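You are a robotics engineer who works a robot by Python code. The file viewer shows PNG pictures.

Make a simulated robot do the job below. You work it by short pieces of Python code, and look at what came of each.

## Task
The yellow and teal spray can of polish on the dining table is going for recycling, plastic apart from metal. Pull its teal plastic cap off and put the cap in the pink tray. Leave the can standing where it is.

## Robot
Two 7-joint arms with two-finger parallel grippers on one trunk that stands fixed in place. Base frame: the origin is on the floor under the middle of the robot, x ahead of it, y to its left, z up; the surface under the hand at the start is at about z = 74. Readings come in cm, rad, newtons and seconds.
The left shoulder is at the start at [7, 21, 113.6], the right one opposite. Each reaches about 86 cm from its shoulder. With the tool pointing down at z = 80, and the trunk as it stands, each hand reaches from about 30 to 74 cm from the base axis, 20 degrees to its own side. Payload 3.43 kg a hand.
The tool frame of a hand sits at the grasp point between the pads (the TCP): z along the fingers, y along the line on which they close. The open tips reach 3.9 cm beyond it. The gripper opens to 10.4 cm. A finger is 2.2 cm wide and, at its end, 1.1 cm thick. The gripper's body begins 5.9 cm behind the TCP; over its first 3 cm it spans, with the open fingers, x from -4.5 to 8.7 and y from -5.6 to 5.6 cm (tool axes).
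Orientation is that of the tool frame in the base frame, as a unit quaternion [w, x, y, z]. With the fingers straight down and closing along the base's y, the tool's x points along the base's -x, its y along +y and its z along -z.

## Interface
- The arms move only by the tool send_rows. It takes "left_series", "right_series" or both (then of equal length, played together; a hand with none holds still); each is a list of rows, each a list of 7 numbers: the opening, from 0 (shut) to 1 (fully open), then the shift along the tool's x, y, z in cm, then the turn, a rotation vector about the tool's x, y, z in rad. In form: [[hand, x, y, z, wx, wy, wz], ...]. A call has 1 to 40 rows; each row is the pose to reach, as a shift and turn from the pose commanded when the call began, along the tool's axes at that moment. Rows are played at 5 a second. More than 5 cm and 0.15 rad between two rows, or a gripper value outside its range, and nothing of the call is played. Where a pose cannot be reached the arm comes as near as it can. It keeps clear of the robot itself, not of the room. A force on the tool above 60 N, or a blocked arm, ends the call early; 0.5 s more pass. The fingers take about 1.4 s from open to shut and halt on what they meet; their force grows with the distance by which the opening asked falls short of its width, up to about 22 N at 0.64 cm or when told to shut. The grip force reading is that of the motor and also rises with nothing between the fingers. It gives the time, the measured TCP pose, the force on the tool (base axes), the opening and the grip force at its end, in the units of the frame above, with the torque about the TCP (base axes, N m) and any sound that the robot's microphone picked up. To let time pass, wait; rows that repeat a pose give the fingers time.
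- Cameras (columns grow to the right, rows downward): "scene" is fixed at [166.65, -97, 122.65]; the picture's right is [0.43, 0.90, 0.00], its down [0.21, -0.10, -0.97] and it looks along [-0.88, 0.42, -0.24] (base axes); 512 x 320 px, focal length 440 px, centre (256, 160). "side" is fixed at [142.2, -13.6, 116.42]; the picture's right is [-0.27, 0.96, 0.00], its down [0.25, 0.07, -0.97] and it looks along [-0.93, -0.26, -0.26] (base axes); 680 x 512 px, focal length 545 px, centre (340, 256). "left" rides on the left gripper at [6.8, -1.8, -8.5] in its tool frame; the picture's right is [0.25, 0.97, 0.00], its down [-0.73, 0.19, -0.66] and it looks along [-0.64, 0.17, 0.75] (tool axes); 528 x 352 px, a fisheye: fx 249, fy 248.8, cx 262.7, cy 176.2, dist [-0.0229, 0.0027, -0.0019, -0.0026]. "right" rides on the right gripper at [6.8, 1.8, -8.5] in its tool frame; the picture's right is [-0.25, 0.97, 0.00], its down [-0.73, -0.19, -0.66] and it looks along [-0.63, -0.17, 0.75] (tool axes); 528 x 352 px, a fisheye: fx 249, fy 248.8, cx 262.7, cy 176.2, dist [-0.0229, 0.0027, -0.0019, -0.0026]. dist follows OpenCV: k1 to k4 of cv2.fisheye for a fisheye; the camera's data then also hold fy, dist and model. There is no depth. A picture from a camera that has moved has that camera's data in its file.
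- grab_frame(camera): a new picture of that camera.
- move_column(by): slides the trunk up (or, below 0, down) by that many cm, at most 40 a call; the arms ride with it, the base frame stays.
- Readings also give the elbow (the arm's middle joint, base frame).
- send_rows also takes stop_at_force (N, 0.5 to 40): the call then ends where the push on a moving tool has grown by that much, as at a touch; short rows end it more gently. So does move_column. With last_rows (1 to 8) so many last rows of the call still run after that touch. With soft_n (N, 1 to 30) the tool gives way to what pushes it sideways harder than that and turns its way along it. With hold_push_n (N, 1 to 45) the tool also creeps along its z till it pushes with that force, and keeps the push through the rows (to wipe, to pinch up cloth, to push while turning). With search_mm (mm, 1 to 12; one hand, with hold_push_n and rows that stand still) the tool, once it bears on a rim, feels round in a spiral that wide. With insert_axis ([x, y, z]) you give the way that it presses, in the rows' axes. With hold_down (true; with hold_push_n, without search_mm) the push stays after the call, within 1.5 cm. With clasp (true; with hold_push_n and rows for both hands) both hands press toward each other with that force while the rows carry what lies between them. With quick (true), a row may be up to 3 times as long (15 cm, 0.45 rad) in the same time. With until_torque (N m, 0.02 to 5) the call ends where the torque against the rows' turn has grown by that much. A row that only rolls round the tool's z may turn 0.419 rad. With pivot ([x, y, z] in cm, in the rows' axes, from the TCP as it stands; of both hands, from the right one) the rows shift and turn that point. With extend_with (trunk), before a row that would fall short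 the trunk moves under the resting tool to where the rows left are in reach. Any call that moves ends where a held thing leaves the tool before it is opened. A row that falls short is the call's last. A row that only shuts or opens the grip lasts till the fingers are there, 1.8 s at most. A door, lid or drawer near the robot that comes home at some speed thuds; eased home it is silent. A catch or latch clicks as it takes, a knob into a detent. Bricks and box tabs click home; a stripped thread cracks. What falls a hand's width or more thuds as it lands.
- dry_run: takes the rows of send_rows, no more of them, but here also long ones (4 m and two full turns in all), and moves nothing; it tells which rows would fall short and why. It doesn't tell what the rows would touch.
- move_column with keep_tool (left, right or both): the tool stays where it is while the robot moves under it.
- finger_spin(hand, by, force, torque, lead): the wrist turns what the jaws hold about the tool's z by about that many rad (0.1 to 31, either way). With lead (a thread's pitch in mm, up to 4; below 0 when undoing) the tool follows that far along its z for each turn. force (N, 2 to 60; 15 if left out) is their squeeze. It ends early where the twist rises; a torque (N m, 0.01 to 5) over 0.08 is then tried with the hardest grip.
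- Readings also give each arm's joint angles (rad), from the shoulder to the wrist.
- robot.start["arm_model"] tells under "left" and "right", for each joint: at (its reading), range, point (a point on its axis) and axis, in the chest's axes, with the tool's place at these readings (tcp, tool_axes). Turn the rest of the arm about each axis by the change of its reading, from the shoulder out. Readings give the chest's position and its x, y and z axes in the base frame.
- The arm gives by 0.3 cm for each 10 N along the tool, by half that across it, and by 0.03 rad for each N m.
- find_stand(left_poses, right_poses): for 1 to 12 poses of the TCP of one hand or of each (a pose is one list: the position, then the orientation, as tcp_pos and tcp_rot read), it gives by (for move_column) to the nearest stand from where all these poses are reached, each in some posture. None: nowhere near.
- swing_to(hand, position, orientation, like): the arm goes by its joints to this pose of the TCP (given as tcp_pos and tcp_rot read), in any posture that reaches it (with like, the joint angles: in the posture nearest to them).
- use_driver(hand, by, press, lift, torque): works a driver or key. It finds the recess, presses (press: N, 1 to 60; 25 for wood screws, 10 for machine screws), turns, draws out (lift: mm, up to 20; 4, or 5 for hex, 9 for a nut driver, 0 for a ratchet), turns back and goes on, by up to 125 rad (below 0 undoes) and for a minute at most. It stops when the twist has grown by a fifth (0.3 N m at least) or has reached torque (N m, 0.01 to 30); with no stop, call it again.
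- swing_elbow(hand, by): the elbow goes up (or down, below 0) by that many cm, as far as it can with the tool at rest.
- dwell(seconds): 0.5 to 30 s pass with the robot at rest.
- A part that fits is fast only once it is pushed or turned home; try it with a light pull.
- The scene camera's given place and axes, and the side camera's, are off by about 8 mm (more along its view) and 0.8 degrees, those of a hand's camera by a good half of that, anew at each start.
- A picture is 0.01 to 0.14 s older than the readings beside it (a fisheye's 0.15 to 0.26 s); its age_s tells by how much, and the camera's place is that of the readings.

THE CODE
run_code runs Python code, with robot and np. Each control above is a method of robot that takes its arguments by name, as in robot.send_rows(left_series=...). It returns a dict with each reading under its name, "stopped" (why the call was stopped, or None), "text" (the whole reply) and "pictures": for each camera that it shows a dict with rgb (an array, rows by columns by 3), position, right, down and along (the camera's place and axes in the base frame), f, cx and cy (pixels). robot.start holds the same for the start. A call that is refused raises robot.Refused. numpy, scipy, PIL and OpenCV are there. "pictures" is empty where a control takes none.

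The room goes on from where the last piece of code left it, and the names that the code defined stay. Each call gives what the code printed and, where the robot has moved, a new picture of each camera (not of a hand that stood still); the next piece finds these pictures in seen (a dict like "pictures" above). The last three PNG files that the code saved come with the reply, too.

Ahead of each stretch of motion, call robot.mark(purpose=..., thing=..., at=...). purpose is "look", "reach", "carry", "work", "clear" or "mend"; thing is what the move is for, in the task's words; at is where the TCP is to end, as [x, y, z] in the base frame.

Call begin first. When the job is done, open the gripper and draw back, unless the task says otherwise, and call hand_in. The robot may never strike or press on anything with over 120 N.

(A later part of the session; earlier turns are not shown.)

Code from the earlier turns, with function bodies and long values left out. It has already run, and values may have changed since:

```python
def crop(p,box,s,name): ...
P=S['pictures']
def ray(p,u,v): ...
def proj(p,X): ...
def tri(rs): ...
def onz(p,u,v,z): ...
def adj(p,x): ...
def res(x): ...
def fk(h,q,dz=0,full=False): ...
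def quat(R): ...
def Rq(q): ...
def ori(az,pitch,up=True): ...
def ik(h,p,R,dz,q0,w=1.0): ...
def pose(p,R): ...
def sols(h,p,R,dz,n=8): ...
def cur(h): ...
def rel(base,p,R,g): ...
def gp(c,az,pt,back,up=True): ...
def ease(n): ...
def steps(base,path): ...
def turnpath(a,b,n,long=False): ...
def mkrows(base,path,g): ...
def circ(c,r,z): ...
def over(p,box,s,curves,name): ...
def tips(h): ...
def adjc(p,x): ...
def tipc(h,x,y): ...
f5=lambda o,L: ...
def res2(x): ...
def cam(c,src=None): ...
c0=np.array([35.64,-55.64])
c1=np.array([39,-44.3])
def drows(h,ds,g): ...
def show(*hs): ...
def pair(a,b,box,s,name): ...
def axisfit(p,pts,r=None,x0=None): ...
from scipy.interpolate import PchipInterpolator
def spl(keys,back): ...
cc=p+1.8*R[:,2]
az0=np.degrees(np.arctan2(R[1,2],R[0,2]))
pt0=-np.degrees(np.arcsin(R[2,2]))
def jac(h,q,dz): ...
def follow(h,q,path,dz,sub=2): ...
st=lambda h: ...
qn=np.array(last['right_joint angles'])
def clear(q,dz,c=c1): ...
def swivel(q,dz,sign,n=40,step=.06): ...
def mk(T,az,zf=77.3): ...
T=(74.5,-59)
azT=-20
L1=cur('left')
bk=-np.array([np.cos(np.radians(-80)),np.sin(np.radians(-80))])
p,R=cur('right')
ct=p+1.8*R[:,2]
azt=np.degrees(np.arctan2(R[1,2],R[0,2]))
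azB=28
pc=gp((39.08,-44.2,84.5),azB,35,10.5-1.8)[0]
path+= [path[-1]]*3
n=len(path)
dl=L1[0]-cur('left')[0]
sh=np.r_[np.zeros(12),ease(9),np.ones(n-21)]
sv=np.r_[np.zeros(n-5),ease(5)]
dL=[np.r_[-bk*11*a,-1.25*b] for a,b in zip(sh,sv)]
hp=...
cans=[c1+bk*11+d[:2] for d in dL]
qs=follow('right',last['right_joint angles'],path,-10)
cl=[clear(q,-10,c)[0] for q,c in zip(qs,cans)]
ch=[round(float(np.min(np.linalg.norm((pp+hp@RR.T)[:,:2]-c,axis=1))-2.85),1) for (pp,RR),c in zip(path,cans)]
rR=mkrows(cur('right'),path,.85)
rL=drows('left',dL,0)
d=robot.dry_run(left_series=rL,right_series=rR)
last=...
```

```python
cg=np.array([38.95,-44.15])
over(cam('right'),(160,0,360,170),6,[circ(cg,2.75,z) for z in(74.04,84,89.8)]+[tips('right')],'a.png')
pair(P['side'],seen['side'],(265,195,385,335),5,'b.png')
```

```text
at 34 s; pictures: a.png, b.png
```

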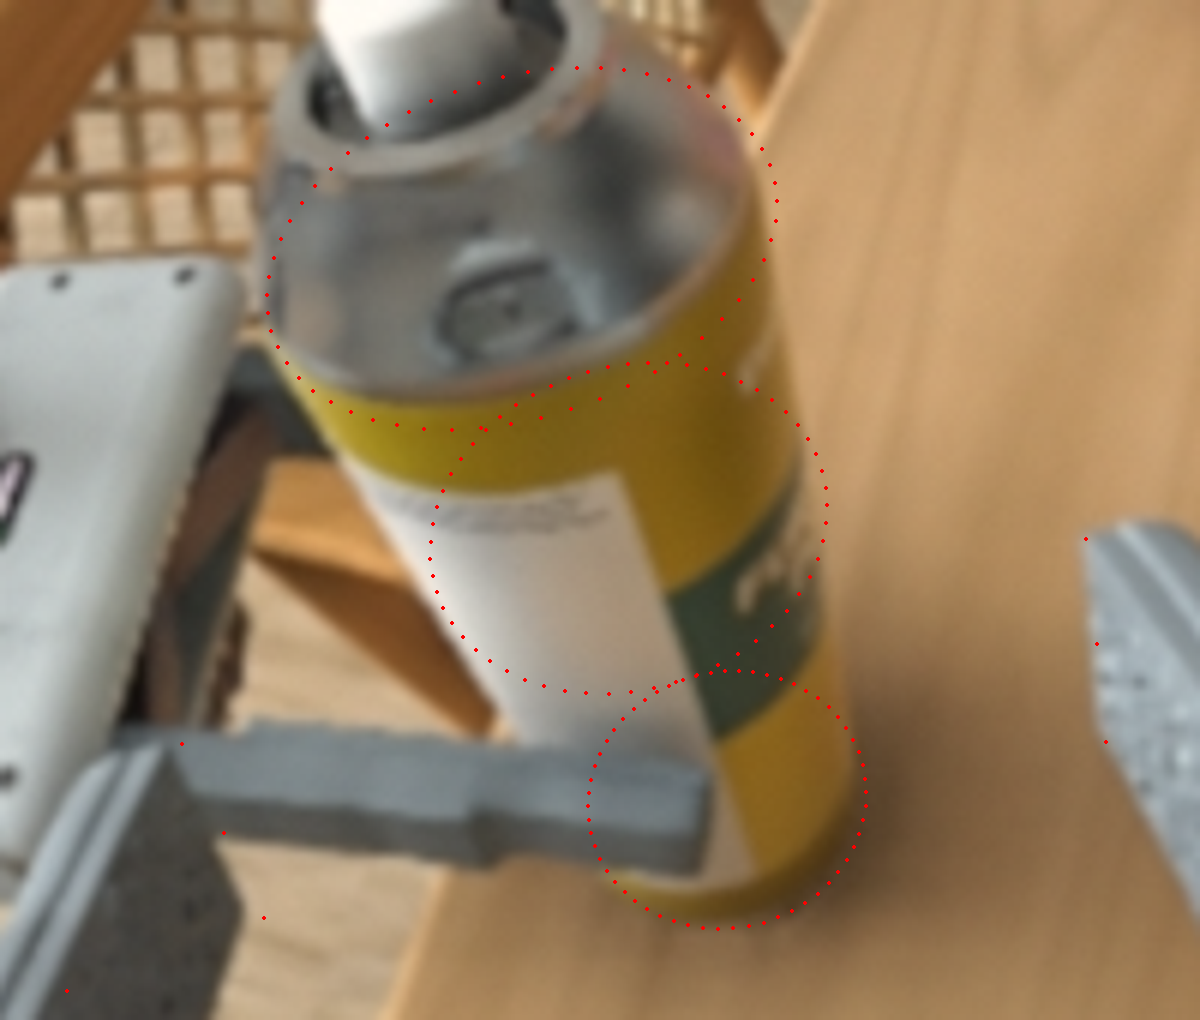

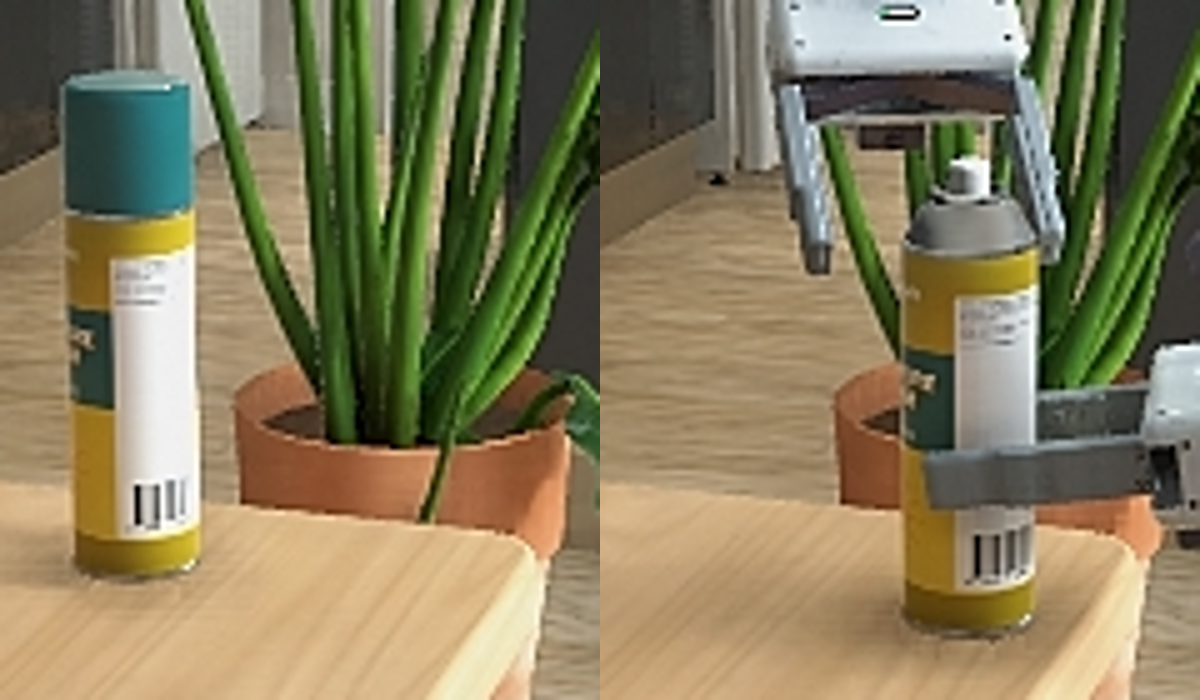

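```python
cg=np.array([38.98,-44.05])
GB=gp((*cg,84),azB,22,2.0)
n=12; path=[cur('right')]*3+turnpath(cur('right'),GB,9)
dL=[np.r_[bk*14,3]*a for a in np.r_[ease(8),np.ones(4)]]
rR=mkrows(cur('right'),path,.85); rL=drows('left',dL,.85)
d=robot.dry_run(left_series=rL,right_series=rR); print(d['text'],follow('right',last['right_joint angles'],path,-10)[-1])
if 'every row' in d['text']:
    robot.mark(purpose='clear',thing='spray can',at=[float(a) for a in cur('left')[0]+dL[-1]])
    last=robot.send_rows(left_series=[[.85,0,0,0,0,0,0]]); show('left')
    if last['left_grip_width']>8:
        robot.mark(purpose='reach',thing='spray can, to stand it back in its place',at=[float(a) for a in GB[0]])
        last=robot.send_rows(left_series=rL,right_series=rR); show('left','right'); print(GB[0])
        if not last['stopped'] and np.linalg.norm(cur('right')[0]-GB[0])<.5 and 'heard' not in last['text']:
            last=robot.send_rows(right_series=[[0,0,0,0,0,0,0]]); show('right')
```

```text
every row is in reach [ 0.92  1.99 -1.68  2.14  0.27  0.32 -1.86]
t 35.8 stopped None chest [0.13, -0.47, 104.07]
left [38.63, -42.44, 81.32] [0.42, 0.579, -0.485, 0.503] [0.5, -0.3, -0.3] [-0.02, 0.05, -0.03] 8.8 0.0 [1.171, -0.337, -1.854, 1.314, 0.19, -0.3, -1.876]
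[]
t 38.5 stopped None chest [0.24, -0.22, 104.11]
left [36.31, -28.51, 84.3] [0.42, 0.579, -0.485, 0.503] [-0.1, -0.7, 0.7] [-0.05, 0.02, -0.01] 8.8 0.1 [1.246, 0.042, -1.876, 1.915, 0.258, -0.503, -1.969]
right [37.2, -44.83, 84.84] [-0.139, 0.803, 0.202, 0.543] [-0.3, -1.1, 0.0] [-0.01, -0.01, 0.02] 8.82 0.1 [0.916, 1.991, -1.67, 2.135, 0.283, 0.332, -1.855]
[]
[ 37.34 -44.92  84.75]
t 40.0 stopped None chest [0.23, -0.22, 104.11]
right [37.2, -44.94, 84.81] [-0.14, 0.804, 0.201, 0.542] [-0.5, -0.1, 1.8] [0.06, -0.1, -0.02] 5.67 21.5 [0.915, 1.993, -1.667, 2.133, 0.279, 0.333, -1.85]
[]
at 40 s; pictures: scene, right, left, side
```

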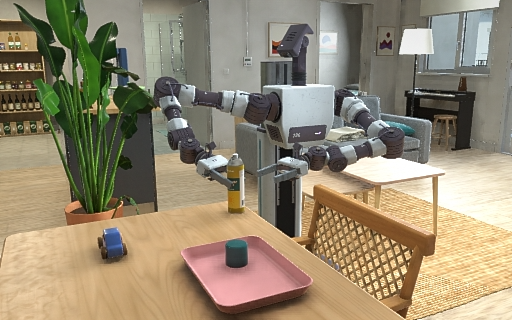

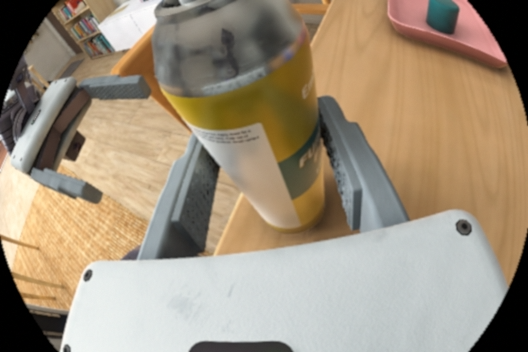

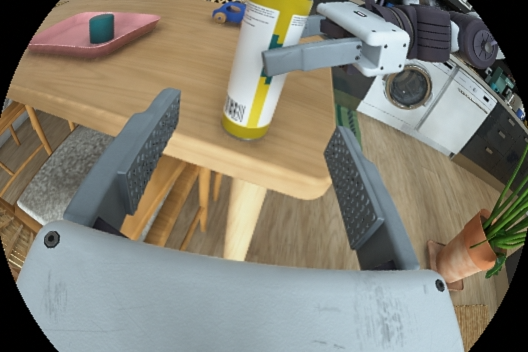

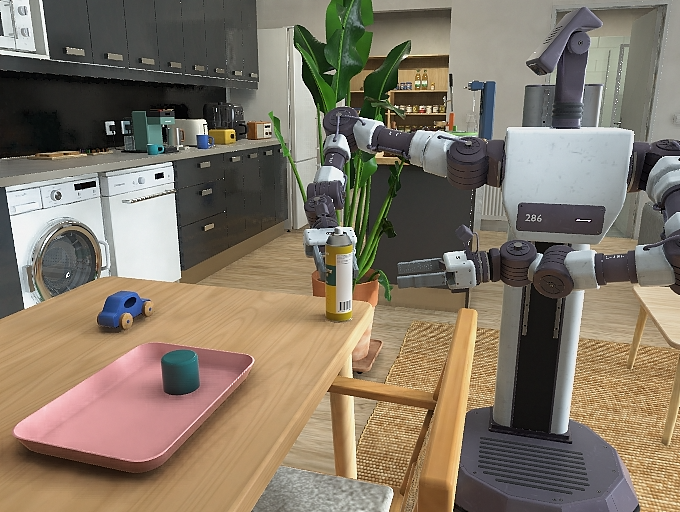

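```python
dv=c0-cg; n=14
sh=np.r_[0,0,ease(9),1,1,1]; sz=PchipInterpolator([0,1,3,7,10,12,13,14],[0,.4,1.3,1.6,1.2,.45,.15,0])(np.arange(1,n+1))
rR=drows('right',[np.r_[dv*a,b] for a,b in zip(sh,sz)],0)
robot.mark(purpose='carry',thing='spray can, back to where it stood',at=[float(a) for a in cur('right')[0]+np.r_[dv,0]])
last=robot.send_rows(right_series=rR); show('right')
ps=robot.grab_frame(camera='side')['pictures']['side']; pq=robot.grab_frame(camera='scene')['pictures']['scene']
pair(P['side'],ps,(255,195,335,325),6,'a.png'); pair(P['scene'],pq,(170,135,230,225),8,'b.png')
```

```text
t 43.1 stopped None chest [0.22, -0.24, 104.12]
right [33.79, -56.42, 84.68] [-0.14, 0.803, 0.2, 0.544] [0.0, 1.0, 2.5] [0.08, 0.02, 0.02] 5.67 21.4 [0.965, 2.009, -1.766, 1.744, 0.379, 0.728, -1.745]
[]
at 43 s; pictures: scene, right, side, a.png, b.png
```

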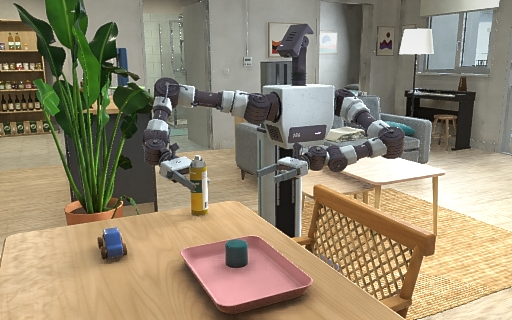

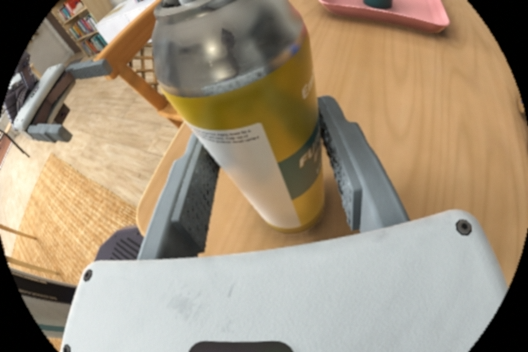

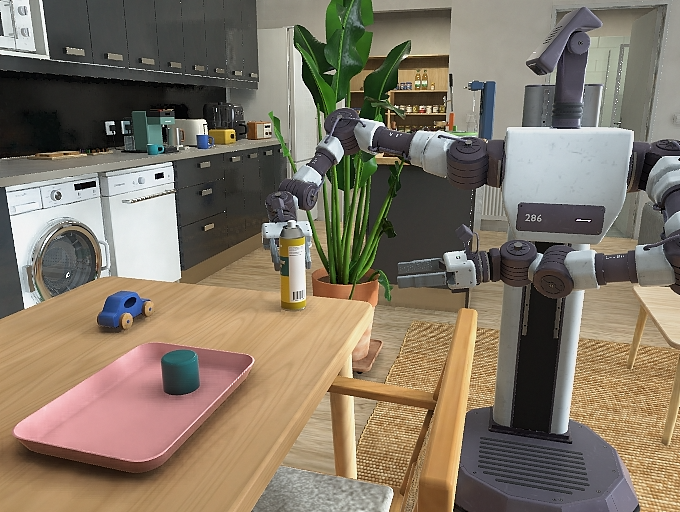

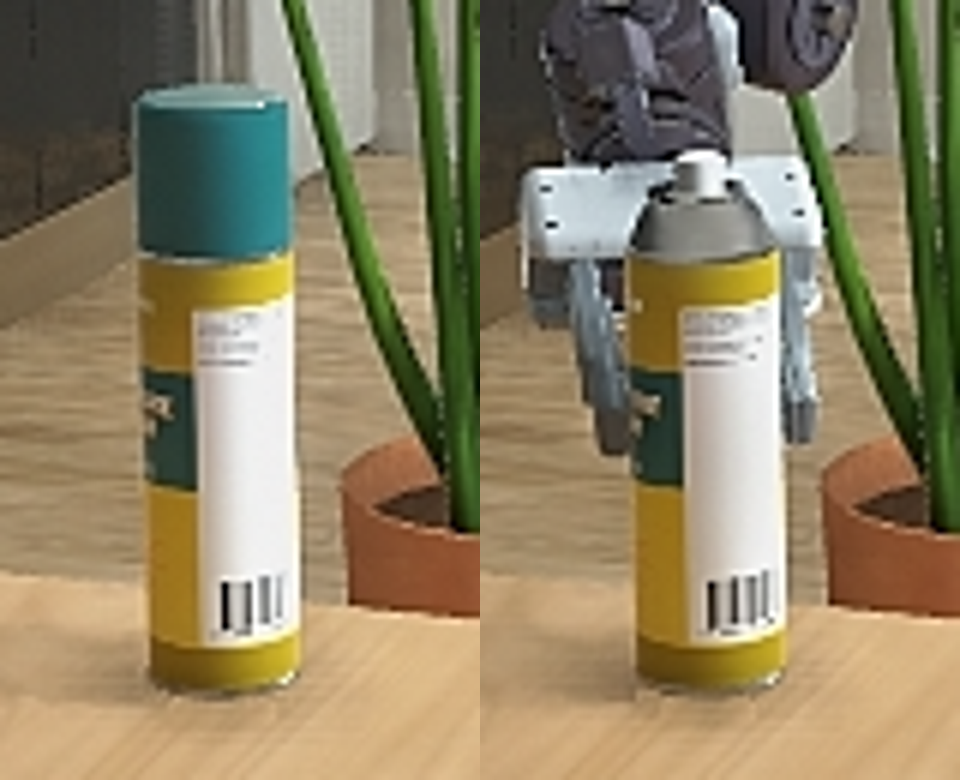

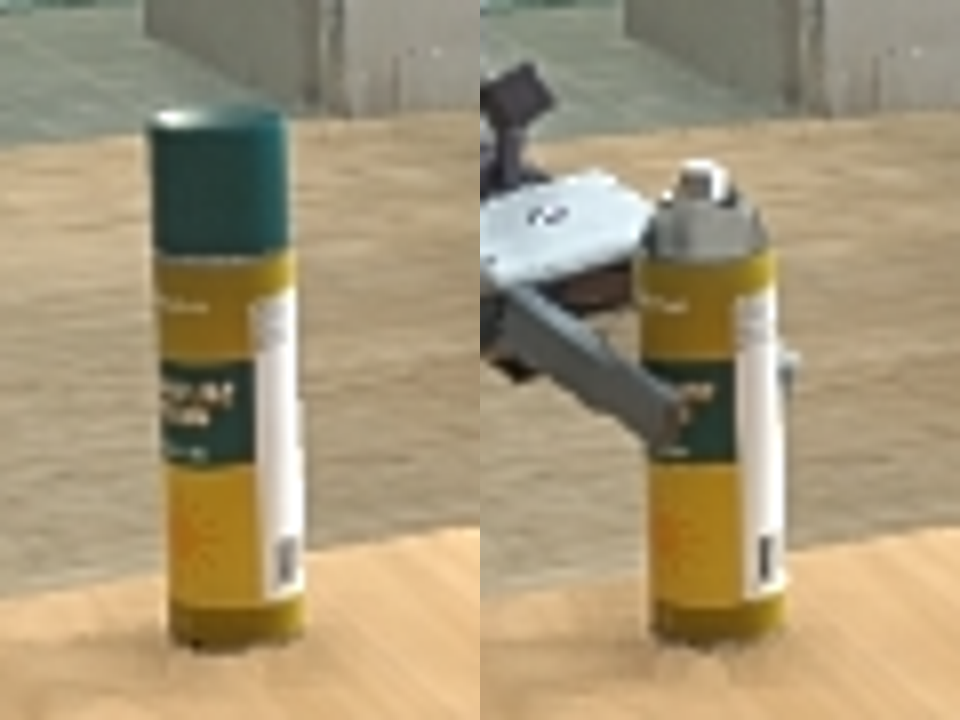

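```python
p,R=cur('right'); dd=-R[:,2]*13+[0,0,3]
rR=drows('right',[dd*a for a in ease(8)],1)
d=robot.dry_run(right_series=rR); print(d['text'])
if 'every row' in d['text']:
    robot.mark(purpose='clear',thing='spray can',at=[float(a) for a in p+dd])
    last=robot.send_rows(right_series=[[.85,0,0,0,0,0,0]]+rR); show('left','right')
ps=robot.grab_frame(camera='side')['pictures']['side']
pair(P['side'],ps,(0,190,380,490),2,'a.png')
```

```text
every row is in reach
t 46.0 stopped None chest [0.19, -0.26, 104.11]
left [36.33, -28.52, 84.28] [0.42, 0.579, -0.485, 0.503] [0.7, 0.4, 0.2] [0.03, 0.0, -0.01] 8.8 0.2 [1.246, 0.042, -1.876, 1.915, 0.258, -0.501, -1.969]
right [23.3, -62.12, 92.51] [-0.14, 0.803, 0.201, 0.544] [-1.0, -0.3, -0.1] [0.02, 0.01, 0.02] 10.41 0.0 [1.045, 2.244, -1.761, 1.595, 0.382, 1.1, -1.642]
[]
at 46 s; pictures: scene, right, side, a.png
```

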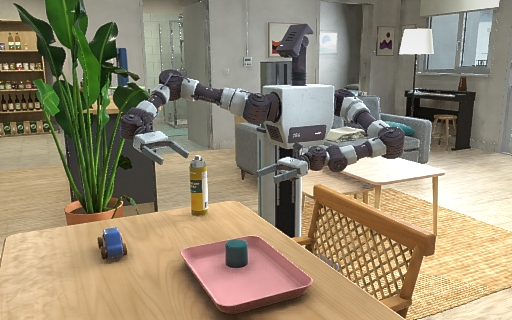

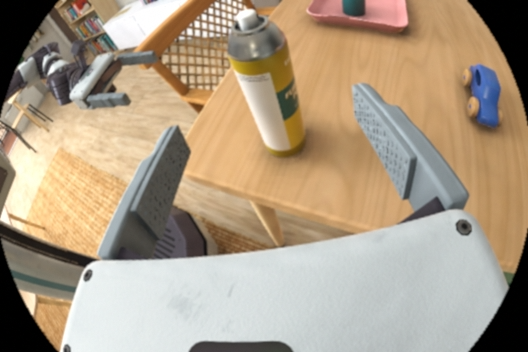

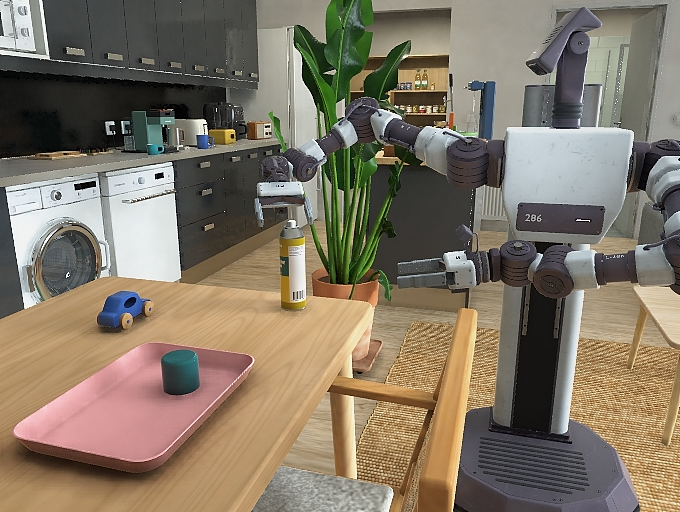

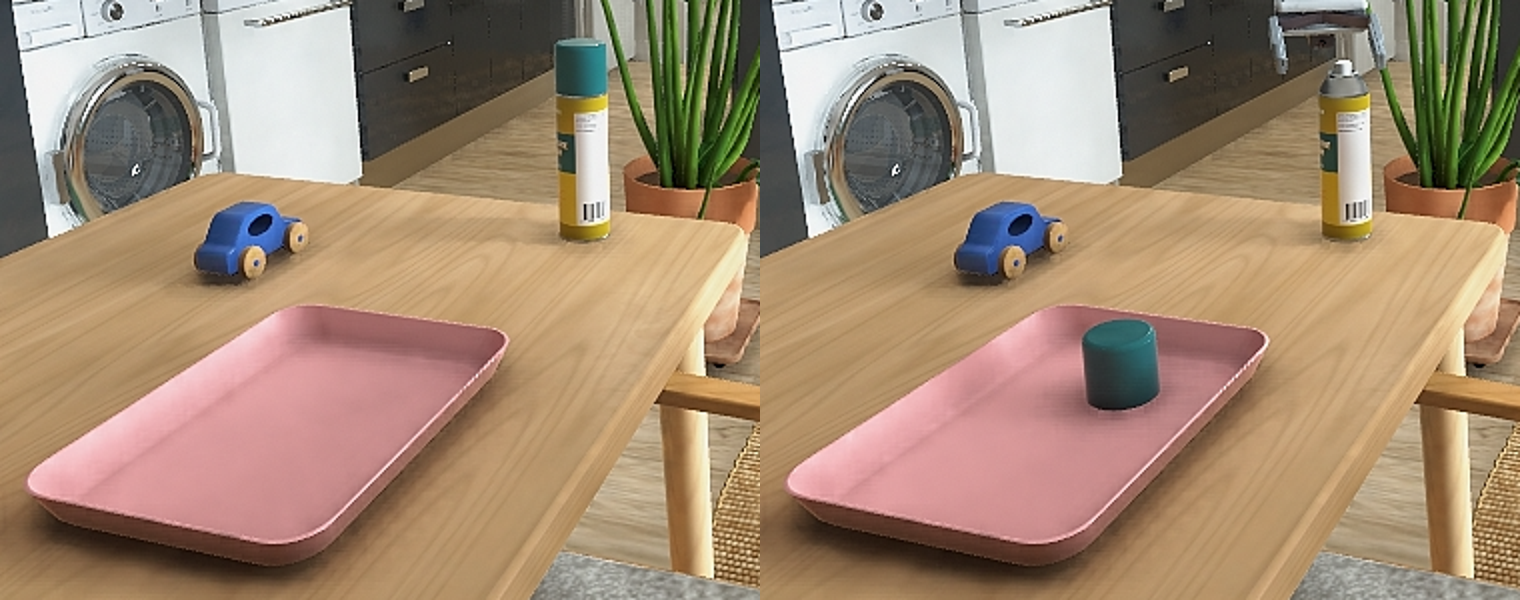

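Request:
hand_in()

```text
Handed in.
```

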